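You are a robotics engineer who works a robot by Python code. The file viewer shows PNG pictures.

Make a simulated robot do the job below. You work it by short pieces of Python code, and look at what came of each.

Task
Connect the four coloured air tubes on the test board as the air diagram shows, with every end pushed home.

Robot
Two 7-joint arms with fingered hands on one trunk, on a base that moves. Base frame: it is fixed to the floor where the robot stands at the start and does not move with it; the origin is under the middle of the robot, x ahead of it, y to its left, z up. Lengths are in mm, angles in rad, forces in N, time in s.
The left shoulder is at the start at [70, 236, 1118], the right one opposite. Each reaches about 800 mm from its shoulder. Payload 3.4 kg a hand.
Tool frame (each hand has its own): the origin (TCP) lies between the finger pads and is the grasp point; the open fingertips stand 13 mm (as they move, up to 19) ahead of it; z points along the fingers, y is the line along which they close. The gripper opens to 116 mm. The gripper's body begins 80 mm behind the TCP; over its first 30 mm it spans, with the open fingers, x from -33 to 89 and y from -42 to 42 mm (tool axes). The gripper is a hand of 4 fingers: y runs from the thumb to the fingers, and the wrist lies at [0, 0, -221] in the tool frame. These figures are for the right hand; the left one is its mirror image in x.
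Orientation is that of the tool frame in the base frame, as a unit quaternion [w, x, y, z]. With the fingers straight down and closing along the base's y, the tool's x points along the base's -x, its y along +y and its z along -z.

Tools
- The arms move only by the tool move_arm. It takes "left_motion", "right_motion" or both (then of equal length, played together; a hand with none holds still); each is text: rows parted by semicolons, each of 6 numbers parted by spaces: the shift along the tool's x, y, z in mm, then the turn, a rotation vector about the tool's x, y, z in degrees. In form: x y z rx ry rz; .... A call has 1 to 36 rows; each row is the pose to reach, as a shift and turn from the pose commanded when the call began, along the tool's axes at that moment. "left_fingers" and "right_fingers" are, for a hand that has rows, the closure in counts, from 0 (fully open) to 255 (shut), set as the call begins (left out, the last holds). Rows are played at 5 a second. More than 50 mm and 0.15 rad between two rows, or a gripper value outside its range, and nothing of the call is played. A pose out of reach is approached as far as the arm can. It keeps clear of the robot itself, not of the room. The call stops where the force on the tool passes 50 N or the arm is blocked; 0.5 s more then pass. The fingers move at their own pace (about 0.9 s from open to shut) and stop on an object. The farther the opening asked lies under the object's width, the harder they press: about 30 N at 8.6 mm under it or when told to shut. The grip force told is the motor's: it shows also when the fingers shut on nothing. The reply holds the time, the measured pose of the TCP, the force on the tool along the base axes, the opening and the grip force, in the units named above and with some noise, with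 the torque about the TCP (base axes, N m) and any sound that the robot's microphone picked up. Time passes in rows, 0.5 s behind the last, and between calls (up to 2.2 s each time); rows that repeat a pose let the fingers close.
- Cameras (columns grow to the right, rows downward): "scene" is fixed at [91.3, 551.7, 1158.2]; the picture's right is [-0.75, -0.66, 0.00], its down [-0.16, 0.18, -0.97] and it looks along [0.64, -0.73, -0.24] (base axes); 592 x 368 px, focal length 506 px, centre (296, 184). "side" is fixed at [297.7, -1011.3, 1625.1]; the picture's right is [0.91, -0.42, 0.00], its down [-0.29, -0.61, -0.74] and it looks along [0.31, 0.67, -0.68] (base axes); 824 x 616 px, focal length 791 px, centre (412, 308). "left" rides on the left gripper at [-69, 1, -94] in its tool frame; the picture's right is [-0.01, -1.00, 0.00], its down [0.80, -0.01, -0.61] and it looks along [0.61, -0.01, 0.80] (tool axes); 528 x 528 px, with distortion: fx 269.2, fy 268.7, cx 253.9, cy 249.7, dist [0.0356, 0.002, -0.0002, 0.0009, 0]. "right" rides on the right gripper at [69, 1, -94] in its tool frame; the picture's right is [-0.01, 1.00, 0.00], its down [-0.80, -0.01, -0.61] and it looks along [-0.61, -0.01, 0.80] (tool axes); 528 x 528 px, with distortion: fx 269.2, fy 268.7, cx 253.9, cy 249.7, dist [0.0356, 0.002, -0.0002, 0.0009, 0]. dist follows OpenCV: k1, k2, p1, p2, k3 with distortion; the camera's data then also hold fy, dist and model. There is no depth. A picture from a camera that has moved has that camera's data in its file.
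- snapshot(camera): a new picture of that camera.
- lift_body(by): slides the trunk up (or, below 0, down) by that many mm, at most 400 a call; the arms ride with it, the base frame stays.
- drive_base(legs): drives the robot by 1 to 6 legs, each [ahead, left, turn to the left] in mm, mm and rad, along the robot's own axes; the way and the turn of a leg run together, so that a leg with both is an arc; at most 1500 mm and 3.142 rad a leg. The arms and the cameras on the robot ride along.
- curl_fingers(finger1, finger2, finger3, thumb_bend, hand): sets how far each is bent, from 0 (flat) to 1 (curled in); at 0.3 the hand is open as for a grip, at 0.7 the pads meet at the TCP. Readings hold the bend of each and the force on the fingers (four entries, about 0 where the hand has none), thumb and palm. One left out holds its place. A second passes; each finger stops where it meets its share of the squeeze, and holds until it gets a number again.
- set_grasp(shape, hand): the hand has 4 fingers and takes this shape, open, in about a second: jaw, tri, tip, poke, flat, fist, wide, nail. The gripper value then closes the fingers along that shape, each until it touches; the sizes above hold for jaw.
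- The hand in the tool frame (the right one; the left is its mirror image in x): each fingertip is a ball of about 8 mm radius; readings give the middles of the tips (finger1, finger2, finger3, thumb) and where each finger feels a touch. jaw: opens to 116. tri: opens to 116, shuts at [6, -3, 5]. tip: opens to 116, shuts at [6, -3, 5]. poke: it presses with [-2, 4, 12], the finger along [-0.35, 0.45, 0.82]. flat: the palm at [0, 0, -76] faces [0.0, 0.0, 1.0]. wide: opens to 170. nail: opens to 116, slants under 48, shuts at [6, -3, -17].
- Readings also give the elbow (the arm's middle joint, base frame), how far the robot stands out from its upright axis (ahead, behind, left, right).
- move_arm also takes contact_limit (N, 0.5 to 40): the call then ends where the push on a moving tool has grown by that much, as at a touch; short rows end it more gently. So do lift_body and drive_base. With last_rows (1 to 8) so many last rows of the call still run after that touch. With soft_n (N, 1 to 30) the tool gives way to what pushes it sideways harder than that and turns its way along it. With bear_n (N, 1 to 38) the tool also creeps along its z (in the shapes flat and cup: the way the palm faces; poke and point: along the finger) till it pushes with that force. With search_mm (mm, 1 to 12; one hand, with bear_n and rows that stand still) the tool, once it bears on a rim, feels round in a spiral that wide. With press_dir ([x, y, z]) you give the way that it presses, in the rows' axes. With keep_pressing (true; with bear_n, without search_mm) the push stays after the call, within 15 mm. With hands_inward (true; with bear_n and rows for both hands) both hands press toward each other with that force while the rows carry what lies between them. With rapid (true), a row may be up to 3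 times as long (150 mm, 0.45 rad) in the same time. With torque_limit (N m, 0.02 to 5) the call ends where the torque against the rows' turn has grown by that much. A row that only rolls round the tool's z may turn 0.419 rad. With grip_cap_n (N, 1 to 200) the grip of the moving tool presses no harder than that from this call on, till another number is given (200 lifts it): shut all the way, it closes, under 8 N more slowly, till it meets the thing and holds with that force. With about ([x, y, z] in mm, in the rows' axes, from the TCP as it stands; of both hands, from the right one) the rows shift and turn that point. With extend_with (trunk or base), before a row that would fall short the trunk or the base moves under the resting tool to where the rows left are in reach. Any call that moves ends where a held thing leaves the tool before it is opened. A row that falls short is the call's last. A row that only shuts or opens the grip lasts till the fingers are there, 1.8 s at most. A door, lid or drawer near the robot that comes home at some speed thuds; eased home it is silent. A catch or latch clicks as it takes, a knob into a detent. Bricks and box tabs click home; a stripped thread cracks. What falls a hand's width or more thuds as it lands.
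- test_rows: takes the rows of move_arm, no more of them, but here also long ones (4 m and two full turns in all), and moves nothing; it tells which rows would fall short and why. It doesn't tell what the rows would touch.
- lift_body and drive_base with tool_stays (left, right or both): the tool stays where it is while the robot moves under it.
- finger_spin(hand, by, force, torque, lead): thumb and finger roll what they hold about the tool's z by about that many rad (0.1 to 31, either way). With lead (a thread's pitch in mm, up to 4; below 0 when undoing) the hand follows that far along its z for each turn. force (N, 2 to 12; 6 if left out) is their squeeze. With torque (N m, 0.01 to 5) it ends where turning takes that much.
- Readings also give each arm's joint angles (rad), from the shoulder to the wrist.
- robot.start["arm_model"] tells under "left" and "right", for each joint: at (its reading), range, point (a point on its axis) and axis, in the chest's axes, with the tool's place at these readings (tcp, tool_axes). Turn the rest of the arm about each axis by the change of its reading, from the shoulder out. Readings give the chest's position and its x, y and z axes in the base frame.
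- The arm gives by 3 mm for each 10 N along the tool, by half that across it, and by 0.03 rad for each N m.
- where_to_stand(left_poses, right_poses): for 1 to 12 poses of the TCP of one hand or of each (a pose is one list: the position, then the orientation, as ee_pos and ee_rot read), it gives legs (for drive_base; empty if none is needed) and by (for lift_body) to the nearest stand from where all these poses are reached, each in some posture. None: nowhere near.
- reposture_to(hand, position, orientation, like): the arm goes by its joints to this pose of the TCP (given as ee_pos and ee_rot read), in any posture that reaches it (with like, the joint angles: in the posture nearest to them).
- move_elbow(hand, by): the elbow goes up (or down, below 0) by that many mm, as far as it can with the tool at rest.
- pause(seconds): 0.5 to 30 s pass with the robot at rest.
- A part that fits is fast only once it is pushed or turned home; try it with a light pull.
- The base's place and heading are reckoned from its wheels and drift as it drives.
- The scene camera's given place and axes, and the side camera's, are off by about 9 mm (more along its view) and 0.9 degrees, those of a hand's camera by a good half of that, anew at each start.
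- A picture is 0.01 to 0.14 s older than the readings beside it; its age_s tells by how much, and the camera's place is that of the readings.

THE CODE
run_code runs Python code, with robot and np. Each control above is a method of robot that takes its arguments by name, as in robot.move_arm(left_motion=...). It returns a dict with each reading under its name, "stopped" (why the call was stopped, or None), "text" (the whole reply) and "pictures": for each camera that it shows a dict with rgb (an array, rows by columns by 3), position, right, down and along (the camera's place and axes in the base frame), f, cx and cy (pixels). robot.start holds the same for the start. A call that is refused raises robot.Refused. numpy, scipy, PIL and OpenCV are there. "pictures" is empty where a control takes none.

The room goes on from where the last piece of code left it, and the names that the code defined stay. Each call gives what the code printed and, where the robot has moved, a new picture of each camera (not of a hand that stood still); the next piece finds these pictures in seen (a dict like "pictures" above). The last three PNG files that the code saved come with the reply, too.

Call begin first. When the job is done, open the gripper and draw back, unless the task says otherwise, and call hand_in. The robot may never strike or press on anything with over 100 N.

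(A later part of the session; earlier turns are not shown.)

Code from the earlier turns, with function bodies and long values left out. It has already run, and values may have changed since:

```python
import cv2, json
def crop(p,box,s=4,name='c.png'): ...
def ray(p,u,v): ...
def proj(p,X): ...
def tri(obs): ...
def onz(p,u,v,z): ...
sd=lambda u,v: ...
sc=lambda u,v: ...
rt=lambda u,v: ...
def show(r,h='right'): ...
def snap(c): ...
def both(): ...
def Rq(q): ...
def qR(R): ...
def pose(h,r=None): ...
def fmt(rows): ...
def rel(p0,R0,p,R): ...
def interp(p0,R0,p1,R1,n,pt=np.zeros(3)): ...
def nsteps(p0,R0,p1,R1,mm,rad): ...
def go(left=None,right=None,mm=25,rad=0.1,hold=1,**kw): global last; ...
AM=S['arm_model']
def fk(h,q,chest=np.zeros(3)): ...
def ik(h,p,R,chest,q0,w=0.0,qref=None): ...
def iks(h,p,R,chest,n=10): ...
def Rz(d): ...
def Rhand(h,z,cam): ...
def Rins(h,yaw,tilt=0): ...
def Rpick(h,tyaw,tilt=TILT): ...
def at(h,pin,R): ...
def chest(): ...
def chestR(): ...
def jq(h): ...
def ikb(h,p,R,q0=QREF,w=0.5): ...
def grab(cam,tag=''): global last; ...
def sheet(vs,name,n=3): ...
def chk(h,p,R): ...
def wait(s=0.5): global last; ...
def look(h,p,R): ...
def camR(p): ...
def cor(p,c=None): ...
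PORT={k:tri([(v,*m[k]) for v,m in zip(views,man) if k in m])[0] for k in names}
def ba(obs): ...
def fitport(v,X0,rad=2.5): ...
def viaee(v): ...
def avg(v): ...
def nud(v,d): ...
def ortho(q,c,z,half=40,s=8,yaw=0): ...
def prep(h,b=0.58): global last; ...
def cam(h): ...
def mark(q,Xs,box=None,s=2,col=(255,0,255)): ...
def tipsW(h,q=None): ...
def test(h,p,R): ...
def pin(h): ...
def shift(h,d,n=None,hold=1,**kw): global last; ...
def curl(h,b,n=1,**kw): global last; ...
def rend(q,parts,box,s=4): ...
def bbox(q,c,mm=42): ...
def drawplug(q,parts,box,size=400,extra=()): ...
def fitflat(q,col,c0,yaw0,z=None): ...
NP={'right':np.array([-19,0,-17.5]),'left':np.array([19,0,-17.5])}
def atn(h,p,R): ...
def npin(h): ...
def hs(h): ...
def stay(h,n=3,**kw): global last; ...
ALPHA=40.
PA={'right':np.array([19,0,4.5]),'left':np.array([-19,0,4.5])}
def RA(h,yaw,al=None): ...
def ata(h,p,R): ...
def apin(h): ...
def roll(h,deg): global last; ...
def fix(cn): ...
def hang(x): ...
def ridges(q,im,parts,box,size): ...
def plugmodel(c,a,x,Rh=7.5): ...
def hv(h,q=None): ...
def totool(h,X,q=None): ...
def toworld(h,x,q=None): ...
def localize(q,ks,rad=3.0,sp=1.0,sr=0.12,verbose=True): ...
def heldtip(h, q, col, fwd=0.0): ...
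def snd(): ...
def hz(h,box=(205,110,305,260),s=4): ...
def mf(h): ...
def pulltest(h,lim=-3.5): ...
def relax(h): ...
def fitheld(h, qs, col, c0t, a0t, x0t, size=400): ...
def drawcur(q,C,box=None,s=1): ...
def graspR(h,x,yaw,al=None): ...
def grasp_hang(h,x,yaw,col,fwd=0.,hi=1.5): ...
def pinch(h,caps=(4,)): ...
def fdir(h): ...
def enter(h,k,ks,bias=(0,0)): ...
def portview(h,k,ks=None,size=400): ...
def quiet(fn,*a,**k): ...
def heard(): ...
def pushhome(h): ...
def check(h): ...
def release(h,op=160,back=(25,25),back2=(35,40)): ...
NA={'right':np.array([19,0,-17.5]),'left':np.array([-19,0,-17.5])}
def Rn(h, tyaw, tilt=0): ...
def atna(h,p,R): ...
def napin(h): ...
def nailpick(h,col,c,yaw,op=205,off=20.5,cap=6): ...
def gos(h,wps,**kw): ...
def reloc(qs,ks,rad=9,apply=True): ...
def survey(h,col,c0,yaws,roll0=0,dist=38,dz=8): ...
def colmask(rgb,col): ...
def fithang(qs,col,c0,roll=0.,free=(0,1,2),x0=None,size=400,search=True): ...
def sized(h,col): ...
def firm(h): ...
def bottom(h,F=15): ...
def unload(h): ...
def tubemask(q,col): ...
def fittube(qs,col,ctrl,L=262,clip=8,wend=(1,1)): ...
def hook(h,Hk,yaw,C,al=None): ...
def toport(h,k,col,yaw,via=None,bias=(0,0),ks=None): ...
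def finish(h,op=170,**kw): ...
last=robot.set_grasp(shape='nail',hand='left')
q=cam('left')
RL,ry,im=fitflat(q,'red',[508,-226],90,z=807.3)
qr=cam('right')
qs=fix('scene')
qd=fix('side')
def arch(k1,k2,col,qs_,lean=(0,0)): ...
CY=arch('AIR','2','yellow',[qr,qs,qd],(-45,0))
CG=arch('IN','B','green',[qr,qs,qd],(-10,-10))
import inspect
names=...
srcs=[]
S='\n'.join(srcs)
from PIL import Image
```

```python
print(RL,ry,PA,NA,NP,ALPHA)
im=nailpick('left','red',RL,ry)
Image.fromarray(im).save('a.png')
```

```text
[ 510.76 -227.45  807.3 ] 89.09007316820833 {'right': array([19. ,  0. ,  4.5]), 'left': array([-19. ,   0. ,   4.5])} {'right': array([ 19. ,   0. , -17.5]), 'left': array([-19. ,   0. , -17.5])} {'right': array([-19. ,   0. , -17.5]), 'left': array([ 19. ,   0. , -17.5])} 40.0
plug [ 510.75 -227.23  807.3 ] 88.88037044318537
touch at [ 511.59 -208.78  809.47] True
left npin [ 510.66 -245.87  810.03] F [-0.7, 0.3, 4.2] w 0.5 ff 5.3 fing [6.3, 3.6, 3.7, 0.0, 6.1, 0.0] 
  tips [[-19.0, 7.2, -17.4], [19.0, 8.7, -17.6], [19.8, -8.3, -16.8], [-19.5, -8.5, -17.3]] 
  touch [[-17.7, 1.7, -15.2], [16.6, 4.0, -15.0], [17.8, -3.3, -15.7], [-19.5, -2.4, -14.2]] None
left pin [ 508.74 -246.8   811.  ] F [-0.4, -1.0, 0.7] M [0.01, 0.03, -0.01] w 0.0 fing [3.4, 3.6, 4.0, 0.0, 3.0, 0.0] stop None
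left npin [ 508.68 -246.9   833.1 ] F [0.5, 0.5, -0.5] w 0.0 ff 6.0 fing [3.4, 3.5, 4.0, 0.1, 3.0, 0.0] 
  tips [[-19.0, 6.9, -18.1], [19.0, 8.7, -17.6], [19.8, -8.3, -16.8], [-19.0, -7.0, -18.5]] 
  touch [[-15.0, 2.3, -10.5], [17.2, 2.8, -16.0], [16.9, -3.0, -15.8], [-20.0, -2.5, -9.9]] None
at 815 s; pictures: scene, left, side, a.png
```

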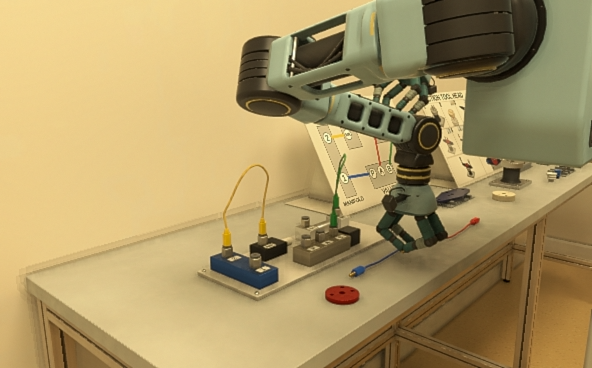

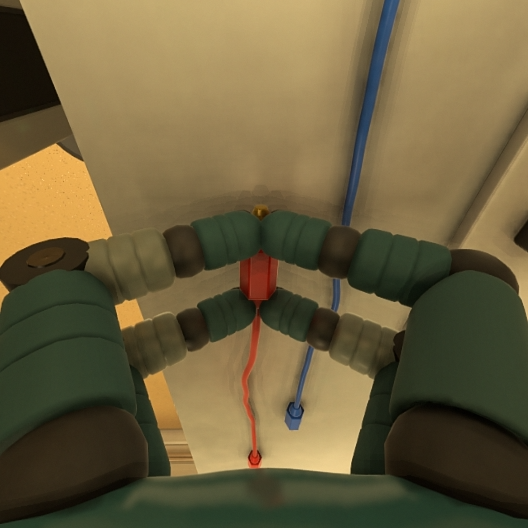

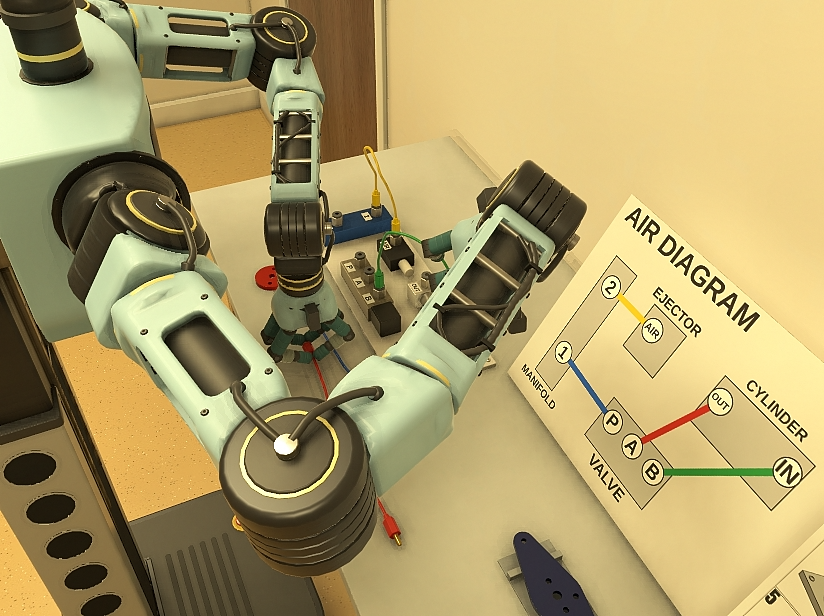

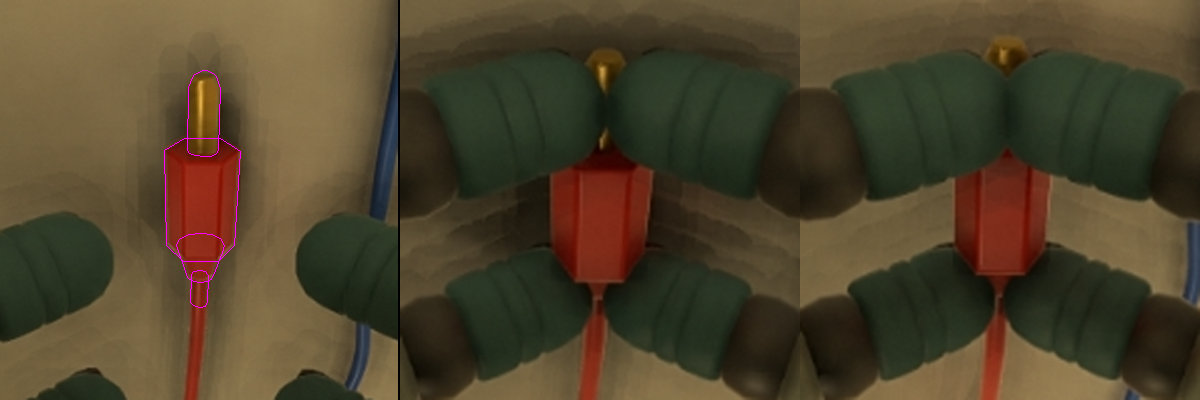

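```python
h='left'
ims=[]
for p in [(509,-225,880),(509,-250,950),(509,-270,1020)]:
    ok=gos(h,[atna(h,p,Rn(h,90,3))],mm=8);hs(h)
    ims.append(cv2.resize(mark(cam(h),[],(178,190,338,350),s=3),(400,400)))
    if not ok or min(last['left_finger forces'][1:3])<1.5: break
Image.fromarray(np.hstack(ims)).save('a.png')
```

```text
left at [ 510.6 -242.6  861.1] err [ 1.6   0.46 -0.43] rot err 0.41 F [-0.2, -0.7, -0.5] w 0.0 stop None
left npin [ 510.46 -262.47  877.61] F [-0.2, -0.7, -0.5] w 0.0 ff 5.8 fing [3.4, 3.3, 4.2, 0.0, 2.8, 0.1] 
  tips [[-19.0, 6.9, -18.1], [18.0, 8.1, -17.6], [19.8, -8.3, -16.8], [-19.0, -7.0, -18.5]] 
  touch [[-13.9, 1.5, -10.3], [17.3, 4.4, -15.2], [17.1, -3.4, -14.7], [-19.7, -2.8, -10.8]] None
left at [ 508.6 -269.4  932. ] err [-0.4  -1.34  0.47] rot err 0.24 F [-0.2, 0.3, 0.4] w 0.0 stop None
left npin [ 508.68 -289.34  948.43] F [-0.2, 0.3, 0.4] w 0.0 ff 5.3 fing [4.2, 3.3, 4.0, 0.0, 3.4, 0.0] 
  tips [[-19.0, 6.9, -18.1], [18.0, 8.1, -17.6], [19.8, -8.3, -16.8], [-19.0, -7.0, -18.5]] 
  touch [[-15.1, 3.0, -9.1], [16.1, 3.2, -15.1], [16.5, -3.2, -14.9], [-19.2, -2.5, -10.6]] None
left at [ 508.8 -286.6 1001.6] err [-0.2   1.46  0.07] rot err 0.24 F [-0.6, 0.7, 0.1] w 0.0 stop None
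left npin [ 508.83 -306.44 1018.14] F [-0.6, 0.7, 0.1] w 0.0 ff 6.1 fing [4.0, 3.3, 3.9, 0.1, 3.4, 0.0] 
  tips [[-19.0, 6.9, -18.1], [18.0, 8.1, -17.6], [19.8, -8.3, -16.8], [-19.0, -7.0, -18.5]] 
  touch [[-15.2, 3.0, -9.9], [16.8, 3.2, -14.9], [17.7, -2.7, -14.8], [-18.4, -3.3, -9.7]] None
at 823 s; pictures: scene, left, side, a.png
```

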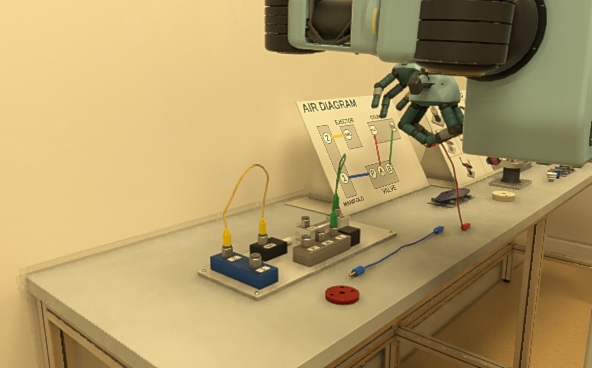

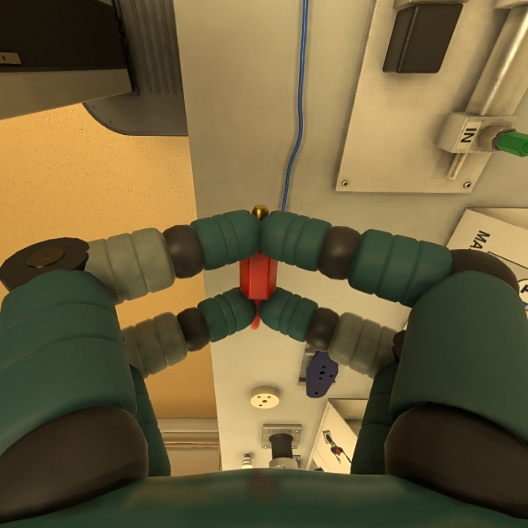

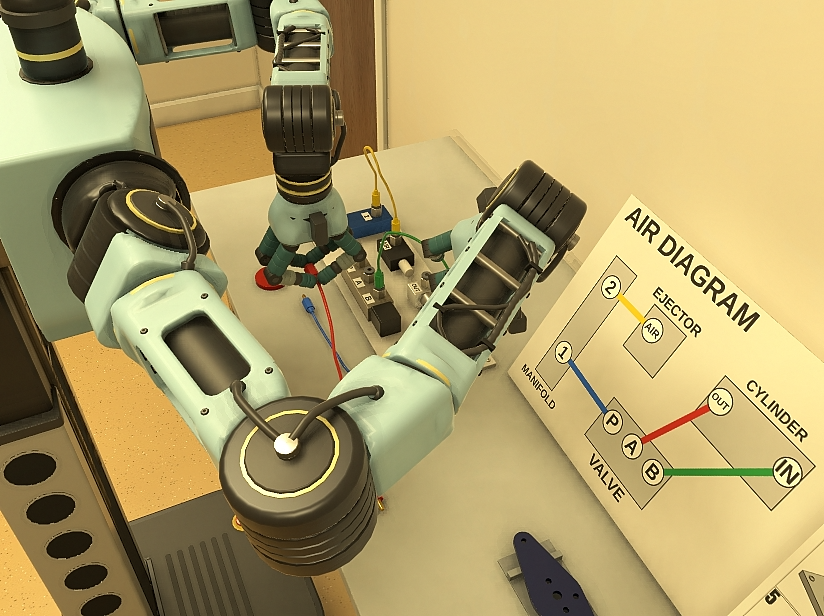

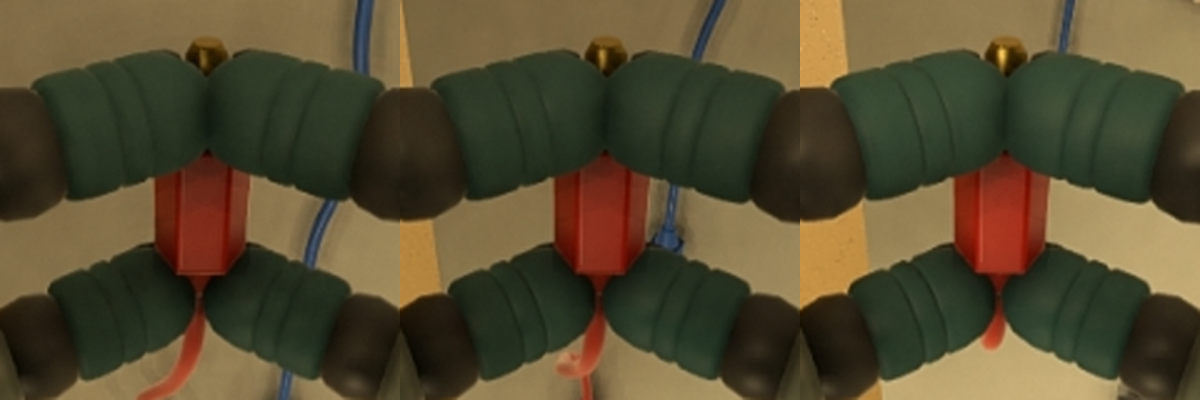

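```python
print(chest(),jq('left'),jq('right'));print(np.array(AM['left']['range']).T,np.array(AM['right']['range']).T)
for p in [(520,-270,1170),(560,-200,1250),(716,-115,1290),(716,-115,1270),(690,-115,1290),(716,-110,1100)]:
    print(p,test('left',*atna('left',p,Rn('left',90,5)))[:200])
for yw in (60,80,100,125):
    print(yw,test('right',*ata('right',np.array([716,-178,1036])-Rz(yw)@[38,0,0],RA('right',yw)))[:200],ikb('right',*ata('right',np.array([716,-178,1036]),RA('right',yw)),q0=jq('right'))[:3])
for yw in (115,125,135):
    print(yw,test('right',*ata('right',PORT['OUT']+[0,0,15],RA('right',yw)))[:200],ikb('right',*ata('right',PORT['OUT']+[0,0,15],RA('right',yw)),q0=jq('right'))[:3])
```

```text
[ 249.6 -185.7 1196.9] [ 1.64 -0.1  -1.53  1.84  1.66 -1.63 -1.21] [ 0.98  1.47 -0.84  2.1   2.09 -1.23 -2.4 ]
[[-1.15 -0.4  -2.57  0.03 -2.86 -2.01 -3.  ]
 [ 2.97  2.57  2.57  2.51  2.86  2.01  3.  ]] [[-1.15 -0.4  -2.57  0.03 -2.86 -2.01 -3.  ]
 [ 2.97  2.57  2.57  2.51  2.86  2.01  3.  ]]
(520, -270, 1170) every row is in reach
left fingertips at the last pose, as now bent (base frame): [[514.0, -270.0, 1171.0], [512.0, -308.0, 1167.0], [528.0, -308.0, 1166.0], [527.0, -270.0, 1171.0]]
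(560, -200, 1250) every row is in reach
left fingertips at the last pose, as now bent (base frame): [[554.0, -200.0, 1251.0], [552.0, -238.0, 1247.0], [568.0, -238.0, 1246.0], [567.0, -200.0, 1251.0]]
(716, -115, 1290) every row is in reach
left fingertips at the last pose, as now bent (base frame): [[710.0, -115.0, 1291.0], [708.0, -153.0, 1287.0], [724.0, -153.0, 1286.0], [723.0, -115.0, 1291.0]]
(716, -115, 1270) every row is in reach
left fingertips at the last pose, as now bent (base frame): [[710.0, -115.0, 1271.0], [708.0, -153.0, 1267.0], [724.0, -153.0, 1266.0], [723.0, -115.0, 1271.0]]
(690, -115, 1290) every row is in reach
left fingertips at the last pose, as now bent (base frame): [[684.0, -115.0, 1291.0], [682.0, -153.0, 1287.0], [698.0, -153.0, 1286.0], [697.0, -115.0, 1291.0]]
(716, -110, 1100) every row is in reach
left fingertips at the last pose, as now bent (base frame): [[711.0, -111.0, 1101.0], [708.0, -149.0, 1097.0], [724.0, -148.0, 1096.0], [724.0, -111.0, 1101.0]]
60 every row is in reach
right fingertips at the last pose, as now bent (base frame): [[666.0, -192.0, 1036.0], [680.0, -167.0, 1060.0], [739.0, -202.0, 1061.0], [725.0, -226.0, 1036.0]] (array([ 1.31,  0.66, -1.22,  2.01,  1.29, -1.15, -1.3 ]), np.float64(0.005311583655360403), np.float64(0.5020996613270738))
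80 every row is in reach
right fingertips at the last pose, as now bent (base frame): [[674.0, -208.0, 1036.0], [679.0, -179.0, 1060.0], [746.0, -191.0, 1061.0], [741.0, -219.0, 1036.0]] (array([ 1.17,  0.59, -1.03,  1.85,  1.5 , -1.27, -1.83]), np.float64(0.006548844724015788), np.float64(0.6622555555667777))
100 every row is in reach
right fingertips at the last pose, as now bent (base frame): [[687.0, -220.0, 1036.0], [682.0, -191.0, 1060.0], [749.0, -180.0, 1061.0], [754.0, -208.0, 1036.0]] (array([ 1.14,  0.47, -0.94,  1.63,  1.66, -1.47, -2.27]), np.float64(0.008131899768722913), np.float64(0.5383644625789326))
125 every row is in reach
right fingertips at the last pose, as now bent (base frame): [[708.0, -227.0, 1036.0], [691.0, -203.0, 1060.0], [747.0, -165.0, 1061.0], [764.0, -188.0, 1036.0]] (array([ 1.26,  0.31, -1.  ,  1.31,  1.82, -1.7 , -2.75]), np.float64(0.01221827466201248), np.float64(0.2518767230254184))
115 every row is in reach
right fingertips at the last pose, as now bent (base frame): [[683.0, -190.0, 871.0], [670.0, -164.0, 895.0], [732.0, -136.0, 896.0], [744.0, -161.0, 871.0]] (array([ 0.92,  0.36, -1.03,  1.32,  1.58, -1.42, -2.83]), np.float64(0.00952650608097477), np.float64(0.17593500232888548))
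125 every row is in reach
right fingertips at the last pose, as now bent (base frame): [[686.0, -195.0, 871.0], [669.0, -172.0, 895.0], [725.0, -133.0, 896.0], [741.0, -156.0, 871.0]] (array([ 0.95,  0.27, -1.01,  1.2 ,  1.57, -1.55, -2.99]), np.float64(2.8176490394830296), np.float64(0.010000000021084254))
135 right hand would fall short: row 11, 12 (row 11: joint 7 at its end (1 is at the shoulder); short by 13.0 mm and 0.052 rad; another posture of the arm reaches the last pose; with extend_with the robot (array([ 1.  ,  0.26, -1.06,  1.22,  1.57, -1.6 , -2.99]), np.float64(27.058203620554483), np.float64(0.01000000004955659))
at 823 s; pictures: scene, side
```

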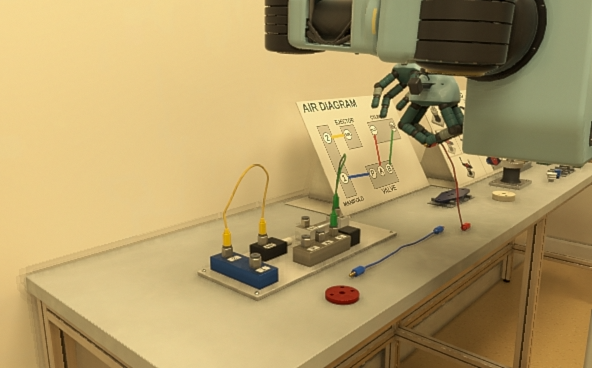

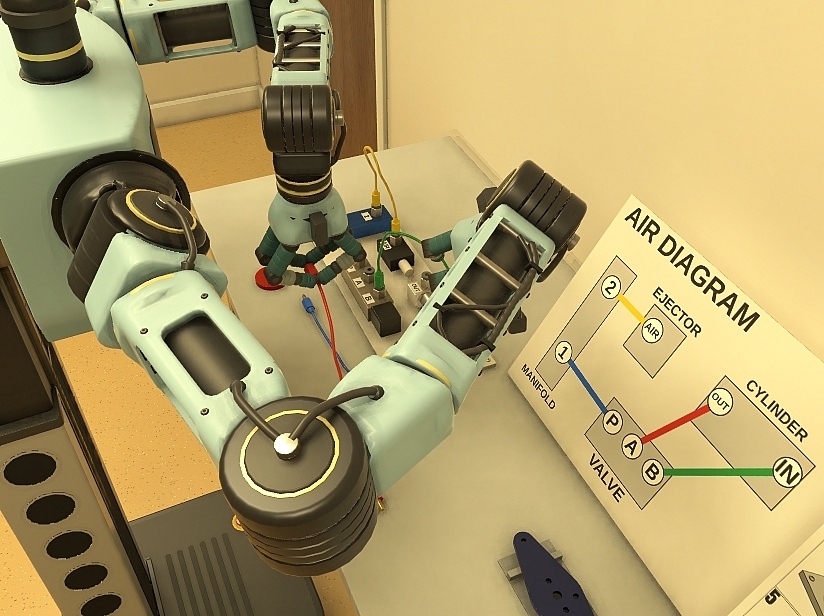

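```python
h='left'
ok=gos(h,[atna(h,p,Rn(h,90,5)) for p in [(509,-295,1080),(509,-290,1130),(520,-250,1200),(570,-190,1290)]],mm=7);hs(h)
ok=ok and min(last['left_finger forces'][1:3])>1.5
q=fix('scene');i0=q['rgb']
if ok:
    gos(h,[atna(h,(640,-150,1290),Rn(h,90,5)),atna(h,(716,-115,1290),Rn(h,90,5))],mm=5);hs(h);wait(10)
qs_=fix('scene');qd=fix('side');qr=cam('right')
Image.fromarray(i0).save('a.png')
Image.fromarray(np.hstack([qr['rgb'],cam('left')['rgb']])).save('b.png')
```

```text
left at [ 509.7 -313.7 1060.3] err [ 0.7  -1.3  -0.61] rot err 0.45 F [-0.2, -0.1, -0.6] w 0.0 stop None
left at [ 509.5 -306.9 1111.7] err [0.5  0.5  0.79] rot err 0.44 F [-0.6, 0.1, 0.2] w 0.0 stop None
left at [ 518.9 -266.2 1179.7] err [-1.1   1.2  -1.21] rot err 0.62 F [0.4, 0.7, 0.0] w 0.0 stop None
left at [ 570.3 -207.1 1271.7] err [0.3  0.3  0.79] rot err 0.62 F [0.0, 0.8, -0.2] w 0.0 stop None
left npin [ 570.43 -227.4  1287.67] F [0.0, 0.8, -0.2] w 0.0 ff 6.1 fing [0.0, 0.0, 0.1, 0.1, 0.1, 0.0] 
  tips [[-18.8, 4.6, -17.1], [19.1, 5.7, -18.3], [17.8, -5.7, -18.2], [-19.6, -4.7, -17.7]] 
  touch None None
at 837 s; pictures: scene, left, side, a.png, b.png
```

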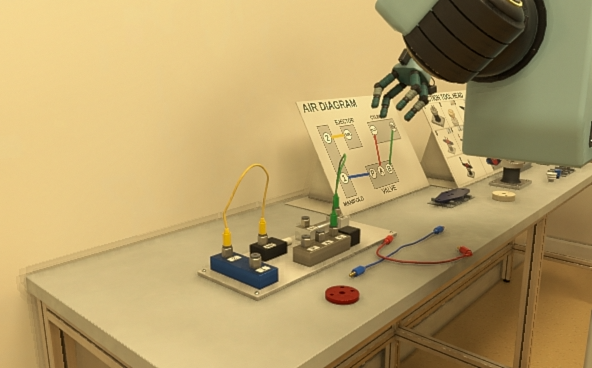

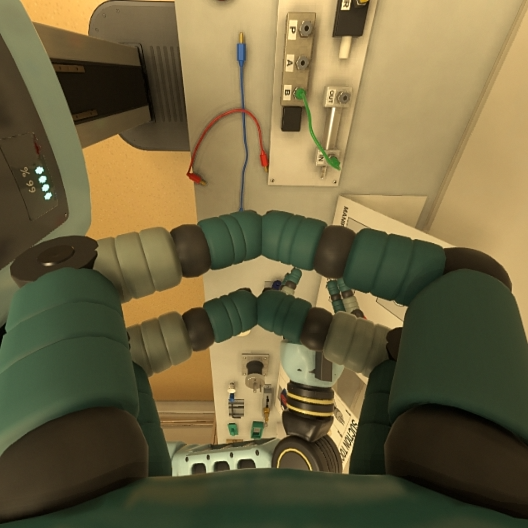

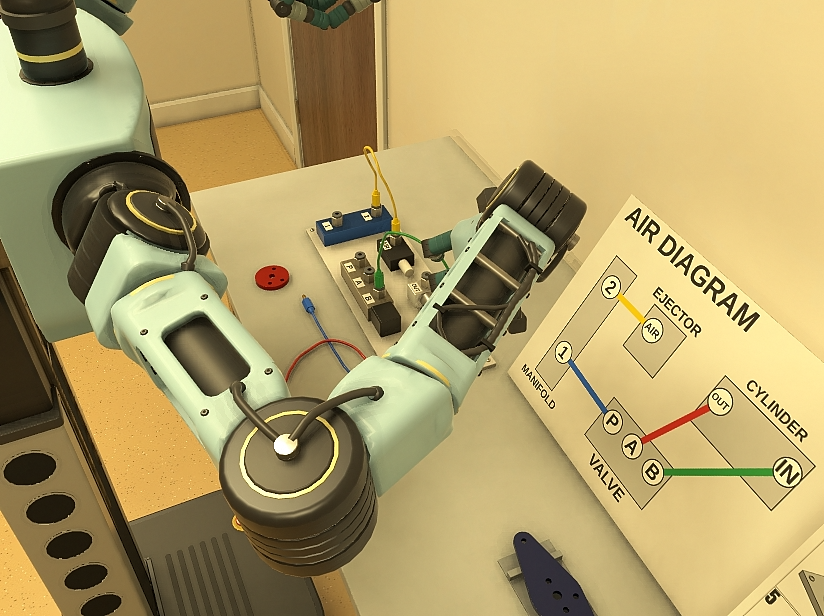

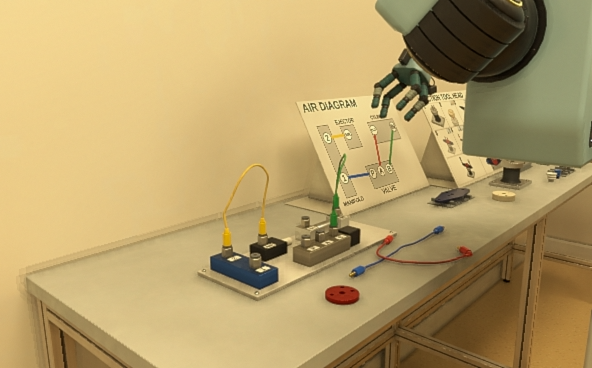

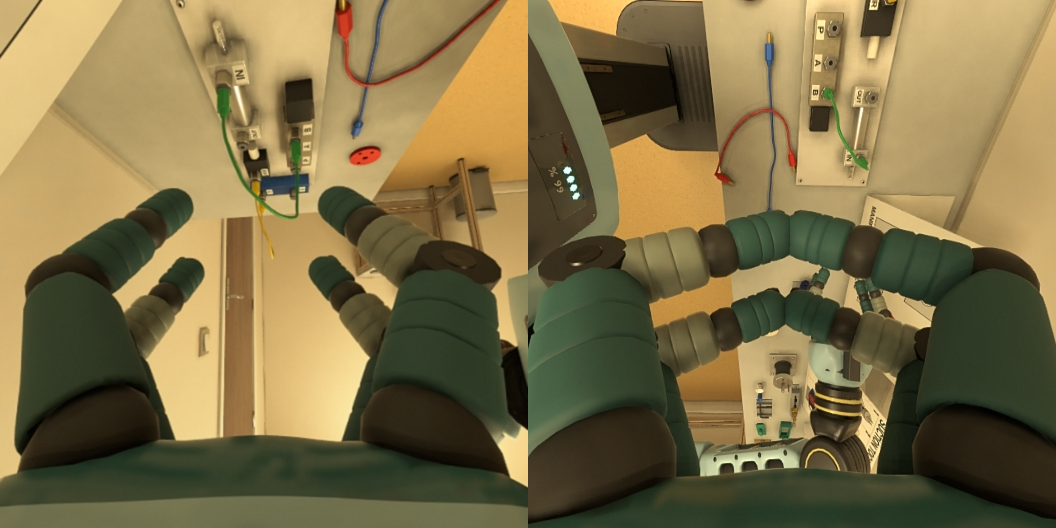

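```python
ql=cam('left');qr=cam('right');qs_=fix('scene')
RF=onz(ql,196,179,807.3);RB=onz(ql,264,160,807.3);print(RF,RB)
Image.fromarray(np.hstack([mark(ql,[RF,RB],(170,20,350,220),s=4),cv2.resize(mark(qs_,[RF,RB],(330,200,490,300),s=5),(800,500)).repeat(1,0)[:,:,:].__array__().copy().tolist() and np.vstack([mark(qs_,[RF,RB],(330,200,490,300),s=5),np.zeros((300,800,3),np.uint8)])])).save('a.png')
print(last['text'])
for yw in (-30,-50):
    for z in (900,812):
        print(yw,z,test('left',*atna('left',np.r_[RF[:2],z],Rn('left',yw)))[:400],ikb('left',*atna('left',np.r_[RF[:2],z],Rn('left',yw)),q0=jq('left'))[:3])
```

```text
[ 446.58 -329.25  807.3 ] [ 588.85 -288.64  807.3 ]
time_s: 838.0
left_ee_pos: [570.4, -207.1, 1271.4]
left_ee_rot: [-0.027, 0.708, -0.706, -0.028]
left_contact_force: [0.1, -0.6, 0.3]
left_mean force: [0.28, -0.07, -0.01]
left_moment: [0.03, 0.01, 0.01]
left_gripper_width: 0.0
left_finger_force: 5.9
left_shape: nail
left_bend: [0.77, 0.76, 0.77, 0.55]
left_finger forces: [0.0, 0.0, 0.0, 0.1, 0.0, 0.0]
left_fingertips: [[-18.8, 4.6, -17.1], [19.1, 5.7, -18.3], [17.8, -5.7, -18.2], [-19.6, -4.7, -17.7]]
left_joint angles: [2.367, 0.124, -1.477, 1.407, 2.335, -1.918, -1.712]
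left_elbow: [506.0, 60.6, 1393.4]
right_ee_pos: [660.6, -402.1, 1058.7]
right_ee_rot: [0.261, -0.603, 0.721, 0.218]
right_contact_force: [0.0, 0.6, -0.3]
right_mean force: [-0.18, 0.19, -0.73]
right_moment: [-0.03, -0.01, 0.03]
right_gripper_width: 51.9
right_finger_force: 0.1
right_shape: jaw
right_bend: [0.52, 0.52, 0.52, 0.52]
right_finger forces: [0.1, 0.0, 0.0, 0.1, 0.1, 0.0]
right_fingertips: [[19.1, 33.8, 4.7], [-18.7, 34.1, 4.7], [-19.2, -33.8, 3.7], [18.9, -33.8, 3.6]]
right_joint angles: [0.986, 1.466, -0.843, 2.098, 2.089, -1.232, -2.4]
right_elbow: [371.7, -687.4, 1181.6]
trunk travel left (down, up): [-701.0, 239.0]
robot x, y, heading: [250.1, -181.4, 0.004]
stands out: [475.0, 263.0, 301.0, 574.0]
chest position: [249.1, -186.0, 1194.6]
chest axes: [[1.0, 0.0023, -0.0021], [-0.0023, 1.0, 0.0015], [0.0021, -0.0015, 1.0]]
-30 900 left hand would fall short: row 21 (row 21: joint 7 at its end (1 is at the shoulder); short by 14.0 mm and 0.07 rad; another posture of the arm reaches the last pose; with extend_with the robot looks for a place from which the rows are in reach)
left fingertips at the last pose, as now bent (base frame): [[449.0, -325.0, 900.0], [417.0, -304.0, 900.0], [411.0, -315.0, 900.0], [444.0, -333.0, 900. (array([ 1.73, -0.37, -1.9 ,  1.87,  1.57, -1.16, -2.99]), np.float64(10.081406577764163), np.float64(0.010000000000053522))
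-30 812 left hand would fall short: row 21 (row 21: joint 2, 7 at its end (1 is at the shoulder); short by 12.0 mm and 0.052 rad; another posture of the arm reaches the last pose; with extend_with the robot looks for a place from which the rows are in reach)
left fingertips at the last pose, as now bent (base frame): [[449.0, -325.0, 812.0], [417.0, -304.0, 812.0], [411.0, -314.0, 812.0], [445.0, -333.0,  (array([ 1.47, -0.39, -2.1 ,  1.74,  1.34, -1.1 , -2.99]), np.float64(10.288108786718933), np.float64(0.010000000000001563))
-50 900 left hand would fall short: row 21, 22, 23, 24, 25 (row 21: joint 7 at its end (1 is at the shoulder); short by 15.0 mm and 0.087 rad; another posture of the arm reaches the last pose; with extend_with the robot looks for a place from which the rows are in reach)
left fingertips at the last pose, as now bent (base frame): [[450.0, -326.0, 900.0], [427.0, -295.0, 900.0], [418.0, -303.0, 900.0], [44 (array([ 1.99, -0.39, -1.98,  2.07,  1.44, -0.88, -2.99]), np.float64(46.40378797074274), np.float64(0.010000000000000064))
-50 812 left hand would fall short: row 21, 22, 23, 24, 25 (row 21: joint 7 at its end (1 is at the shoulder); short by 14.0 mm and 0.07 rad; another posture of the arm reaches the last pose; with extend_with the robot looks for a place from which the rows are in reach)
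left fingertips at the last pose, as now bent (base frame): [[450.0, -326.0, 812.0], [427.0, -295.0, 812.0], [418.0, -303.0, 812.0], [443 (array([ 1.65, -0.39, -2.19,  1.93,  1.17, -0.9 , -2.99]), np.float64(44.20869502334736), np.float64(0.010000000000000064))
at 838 s; pictures: scene, side, a.png
```

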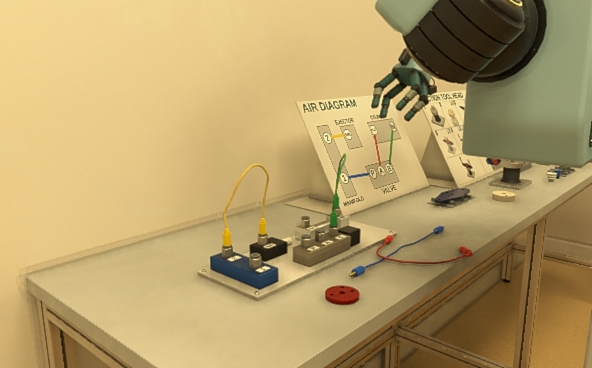

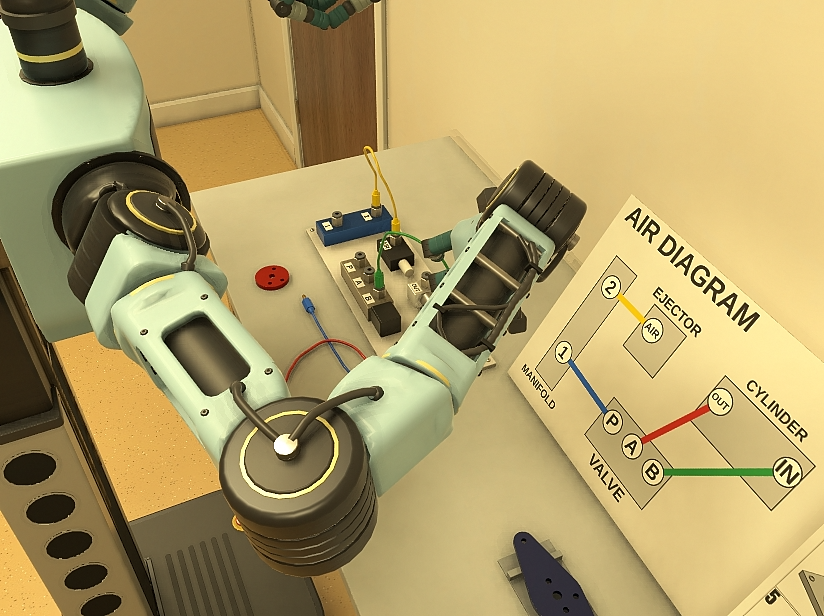

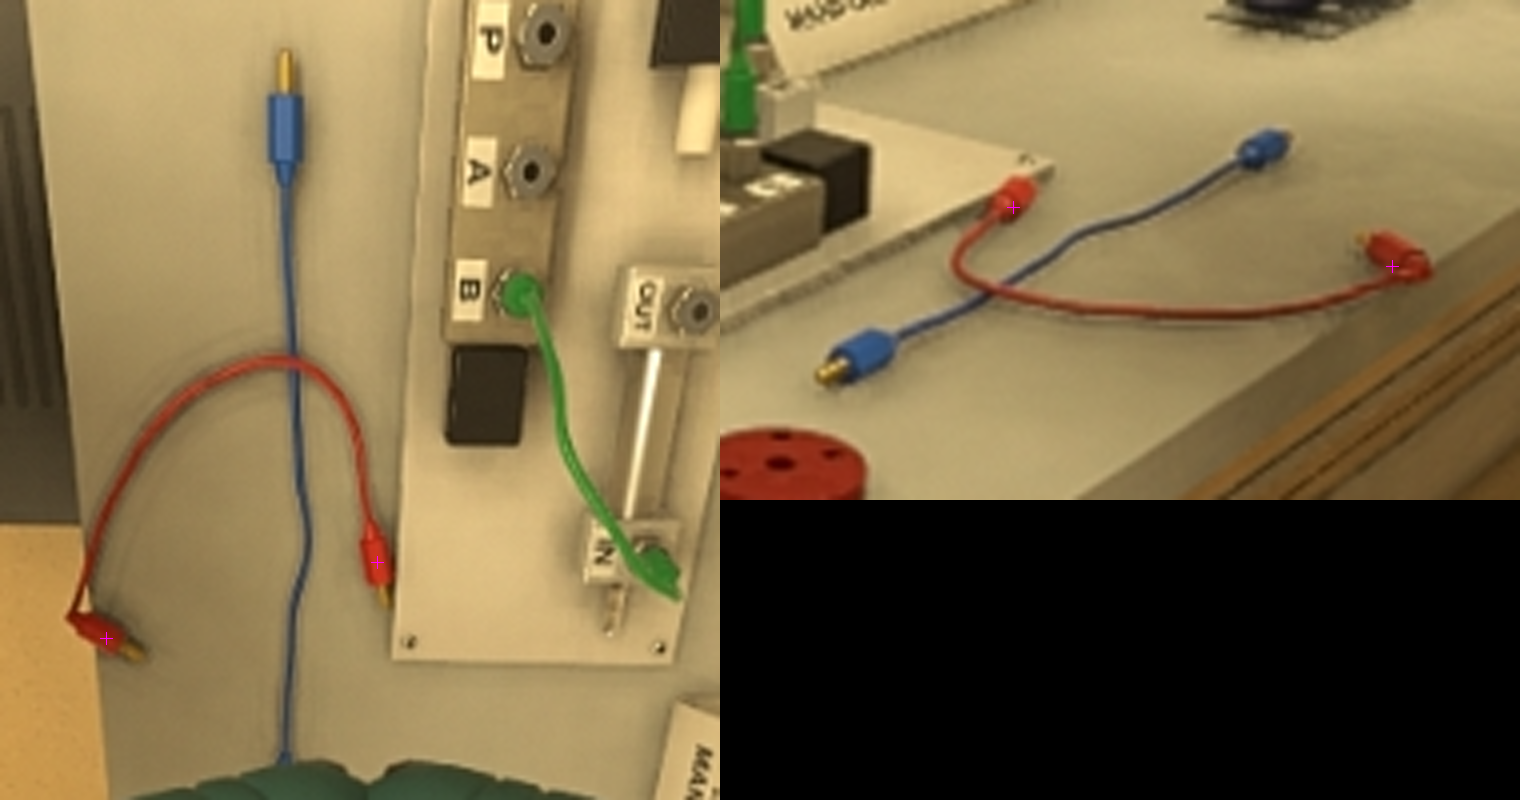

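```python
h='left'
quiet(stay,h,4,left_fingers=60)
VL=[]
for p,yw in [((520,-300,960),90),((470,-300,900),90),((560,-290,900),110)]:
    if gos(h,[atna(h,p,Rn(h,yw,0))],mm=18): VL.append(cam(h))
qs_=fix('scene');qd=fix('side')
ctrl=[(592,-270,807),(585,-235,809),(560,-198,812),(520,-195,815),(480,-225,815),(452,-270,812),(433,-318,807)]
ctrl=[onz(ql,*uv,z) for uv,z in [((262.5,149),807),((258,122),810),((240,109.5),812),((212,121),815),((197,143),815),((188,173),810)]]
CR=fittube(VL+[ql,qr,qs_],'red',ctrl,wend=(1,.3));print(CR[::2])
Image.fromarray(np.hstack([drawcur(q,CR) for q in VL])).save('a.png')
Image.fromarray(drawcur(qs_,CR,(330,200,490,300),5)).save('b.png')
```

```text
left at [ 519.4 -319.1  942.1] err [-0.6 -0.1 -0.4] rot err 0.53 F [0.4, 0.7, -0.5] w 90.0 stop None
left at [ 470.3 -318.   882.9] err [0.3 1.  0.4] rot err 0.41 F [-0.8, -0.1, 0.3] w 90.0 stop None
left at [ 568.4 -307.8  882. ] err [ 1.9   0.05 -0.5 ] rot err 0.28 F [0.5, -0.2, -0.5] w 90.0 stop None
[[ 585.23 -267.51  807.  ]
 [ 584.72 -255.29  804.  ]
 [ 582.3  -243.22  802.66]
 [ 578.12 -231.79  802.6 ]
 [ 572.3  -221.48  803.45]
 [ 564.98 -212.78  804.81]
 [ 556.28 -206.18  806.31]
 [ 546.33 -202.18  807.57]
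 [ 535.27 -201.26  808.2 ]
 [ 523.32 -203.72  807.96]
 [ 511.01 -209.01  807.08]
 [ 499.   -216.4   805.91]
 [ 487.93 -225.17  804.84]
 [ 478.28 -234.68  804.16]
 [ 469.96 -244.76  803.91]
 [ 462.73 -255.32  804.06]
 [ 456.35 -266.28  804.61]
 [ 450.58 -277.57  805.53]
 [ 445.18 -289.1   806.79]
 [ 439.91 -300.81  808.38]
 [ 434.52 -312.62  810.28]]
at 849 s; pictures: scene, left, side, a.png, b.png
```

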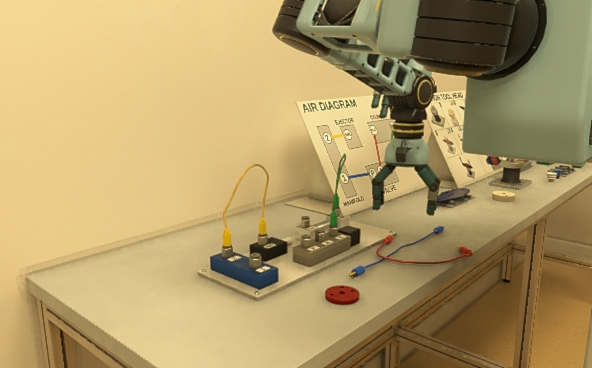

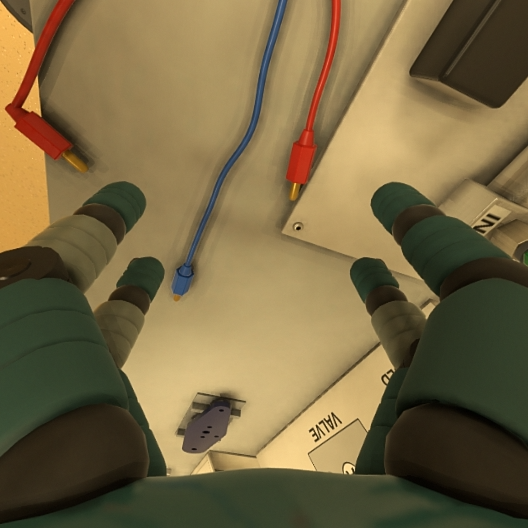

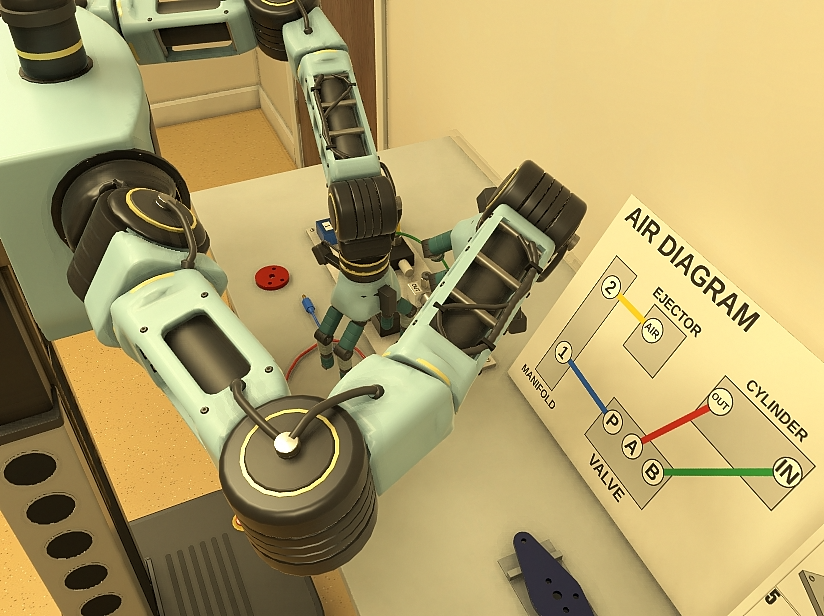

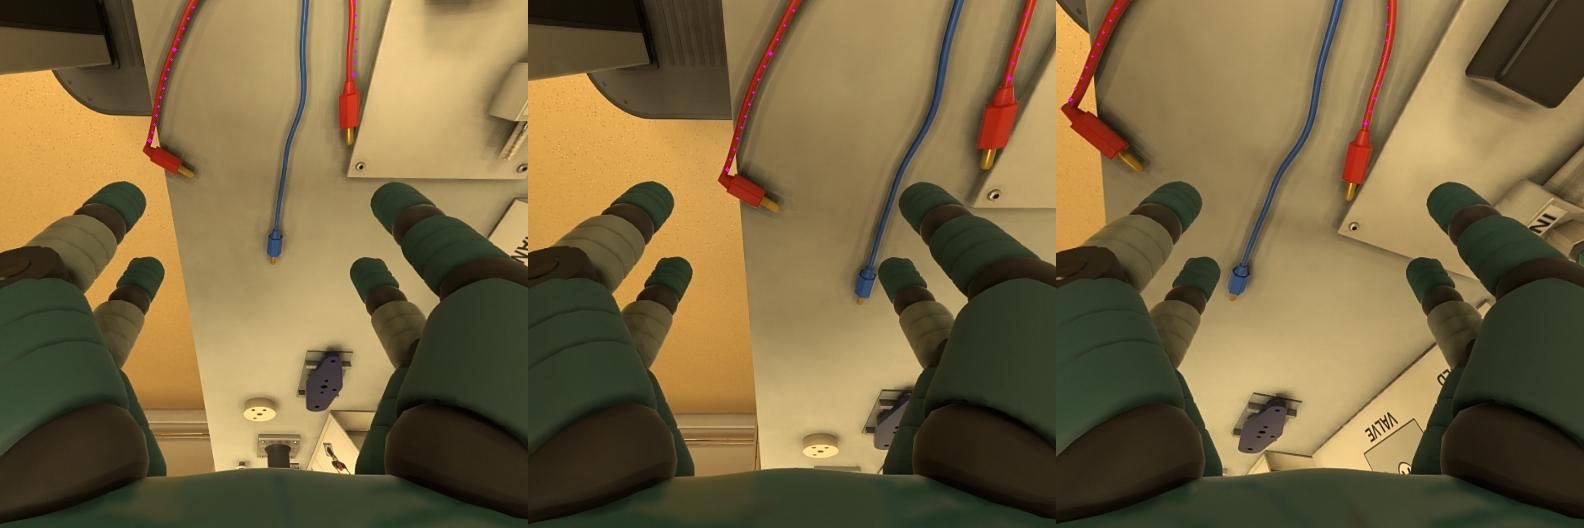

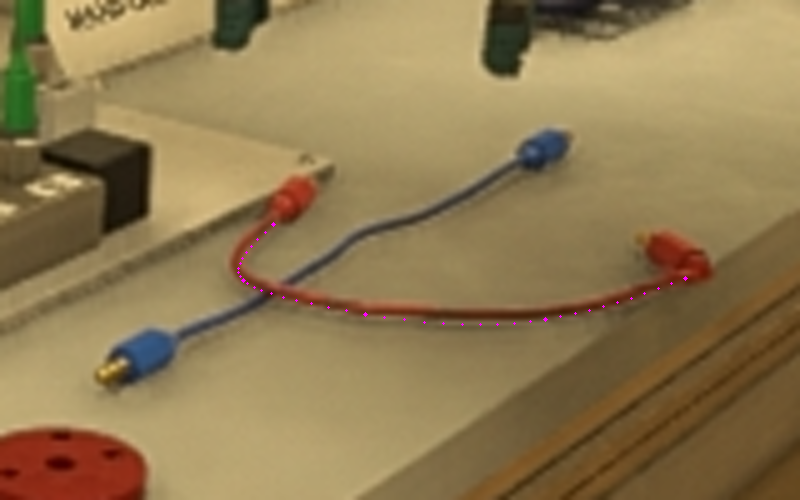

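```python
h='left'
V2=[]
for p,yw in [((440,-325,862),90),((450,-322,862),40),((440,-325,862),140)]:
    if gos(h,[atna(h,p,Rn(h,yw,0))],mm=15): V2.append(cam(h))
Image.fromarray(np.hstack([drawplug(q,[],bbox(q,np.array([442,-320,808.]),40),520) for q in V2])).save('a.png')
print(jq(h))
```

```text
left at [ 438.6 -343.9  844.4] err [-1.4  0.1 -0.1] rot err 0.28 F [0.6, -0.1, 0.3] w 90.0 stop None
left at [ 435.8 -334.6  843.9] err [ 0.35 -0.39 -0.6 ] rot err 0.29 F [-0.1, -0.1, 0.0] w 90.0 stop None
left at [ 454.9 -336.6  845.3] err [0.35 0.61 0.8 ] rot err 0.26 F [0.2, -0.2, 0.2] w 90.0 stop None
[ 1.19 -0.28 -1.78  1.67  1.2  -1.51 -0.27]
at 860 s; pictures: scene, left, side, a.png
```

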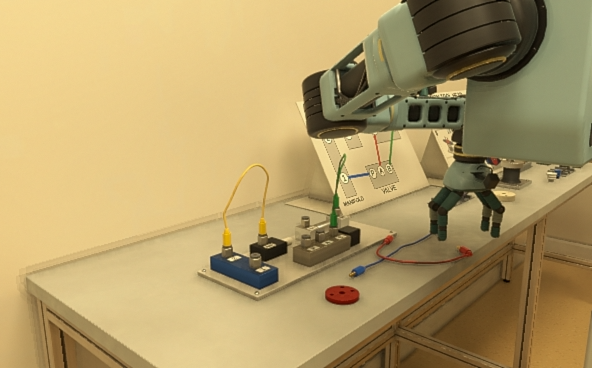

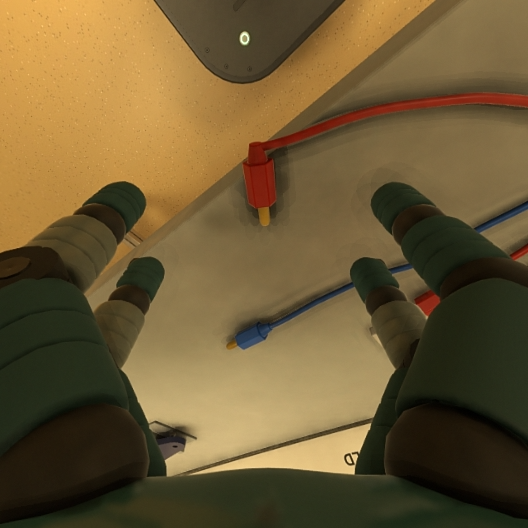

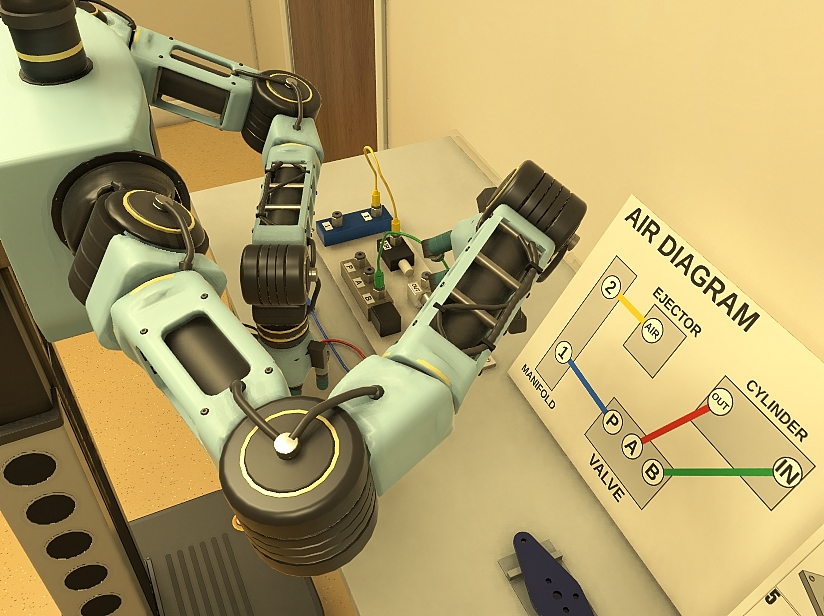

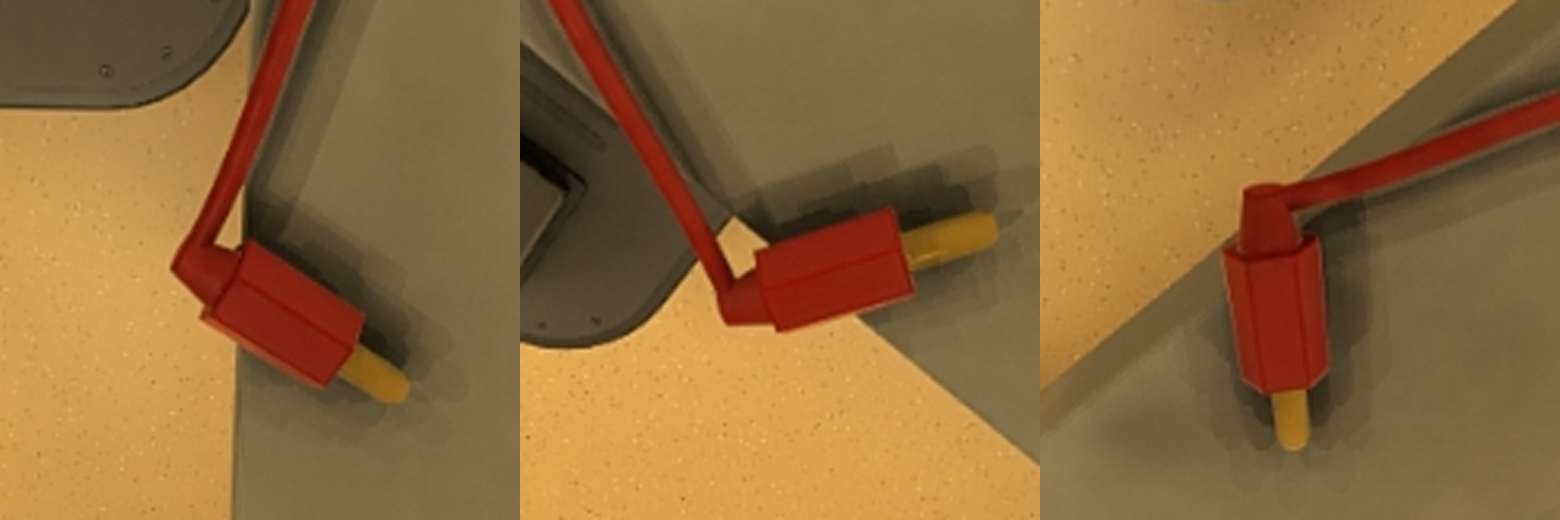

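```python
for q in V2:
    c,yw,im=fitflat(q,'red',(447,-325),-35,z=807.3);print(c,yw,'cone end',c-Rz(yw)@[19,0,0],'tip',c+Rz(yw)@[26,0,0])
RF,rfy=c,yw
print('edge',onz(V2[0],*proj(V2[0],[442,-320,800.5]),800.5))
CB=fittube(VL+[ql],'blue',[(546,-133,807),(545,-185,802.5),(545,-240,802.5),(545,-290,802.5),(540,-345,802.5),(540,-397,807)],wend=(1,.3));print(CB[::4])
h='left'
if gos(h,[atna(h,(455,-335,875),Rn(h,205)),atna(h,(452,-352,850),Rn(h,270))],mm=15,left_fingers=160):
    hs(h);q=cam(h);print(jq(h))
    Image.fromarray(ortho(q,[450,-325],805,half=50,s=8)).save('a.png')
```

```text
[ 445.81 -328.52  807.3 ] -32.144854100406626 cone end [ 429.72 -318.41  807.3 ] tip [ 467.82 -342.36  807.3 ]
[ 446.04 -327.53  807.3 ] -32.1585414845885 cone end [ 429.96 -317.42  807.3 ] tip [ 468.05 -341.37  807.3 ]
[ 446.25 -327.86  807.3 ] -33.06654806305532 cone end [ 430.33 -317.5   807.3 ] tip [ 468.04 -342.05  807.3 ]
edge [ 442.  -320.   800.5]
[[ 546.   -133.    807.  ]
 [ 543.96 -158.6   802.58]
 [ 544.65 -184.86  801.33]
 [ 547.01 -211.46  801.75]
 [ 549.96 -238.04  802.34]
 [ 552.28 -264.39  802.  ]
 [ 552.21 -290.69  801.21]
 [ 548.67 -317.16  800.8 ]
 [ 543.89 -343.68  801.4 ]
 [ 540.96 -370.05  803.57]
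 [ 542.97 -396.07  807.87]]
left at [ 471.7 -328.1  856.4] err [-0.52 -1.13 -1.1 ] rot err 0.42 F [-0.5, 0.1, -0.9] w 42.9 stop None
left at [ 452.3 -331.9  834. ] err [0.3 1.1 1.5] rot err 0.16 F [-0.2, 0.4, -0.5] w 42.9 stop None
left npin [ 452.25 -312.9   851.5 ] F [-0.2, 0.4, -0.5] w 42.9 ff 0.1 fing [0.0, 0.0, 0.0, 0.0, 0.1, 0.0] 
  tips [[-19.7, 27.0, -15.1], [19.2, 26.4, -15.4], [18.7, -26.8, -14.6], [-19.3, -27.0, -14.9]] 
  touch None None
[ 0.87 -0.22 -1.64  1.68  0.9  -1.73  1.86]
at 867 s; pictures: scene, left, side, a.png
```

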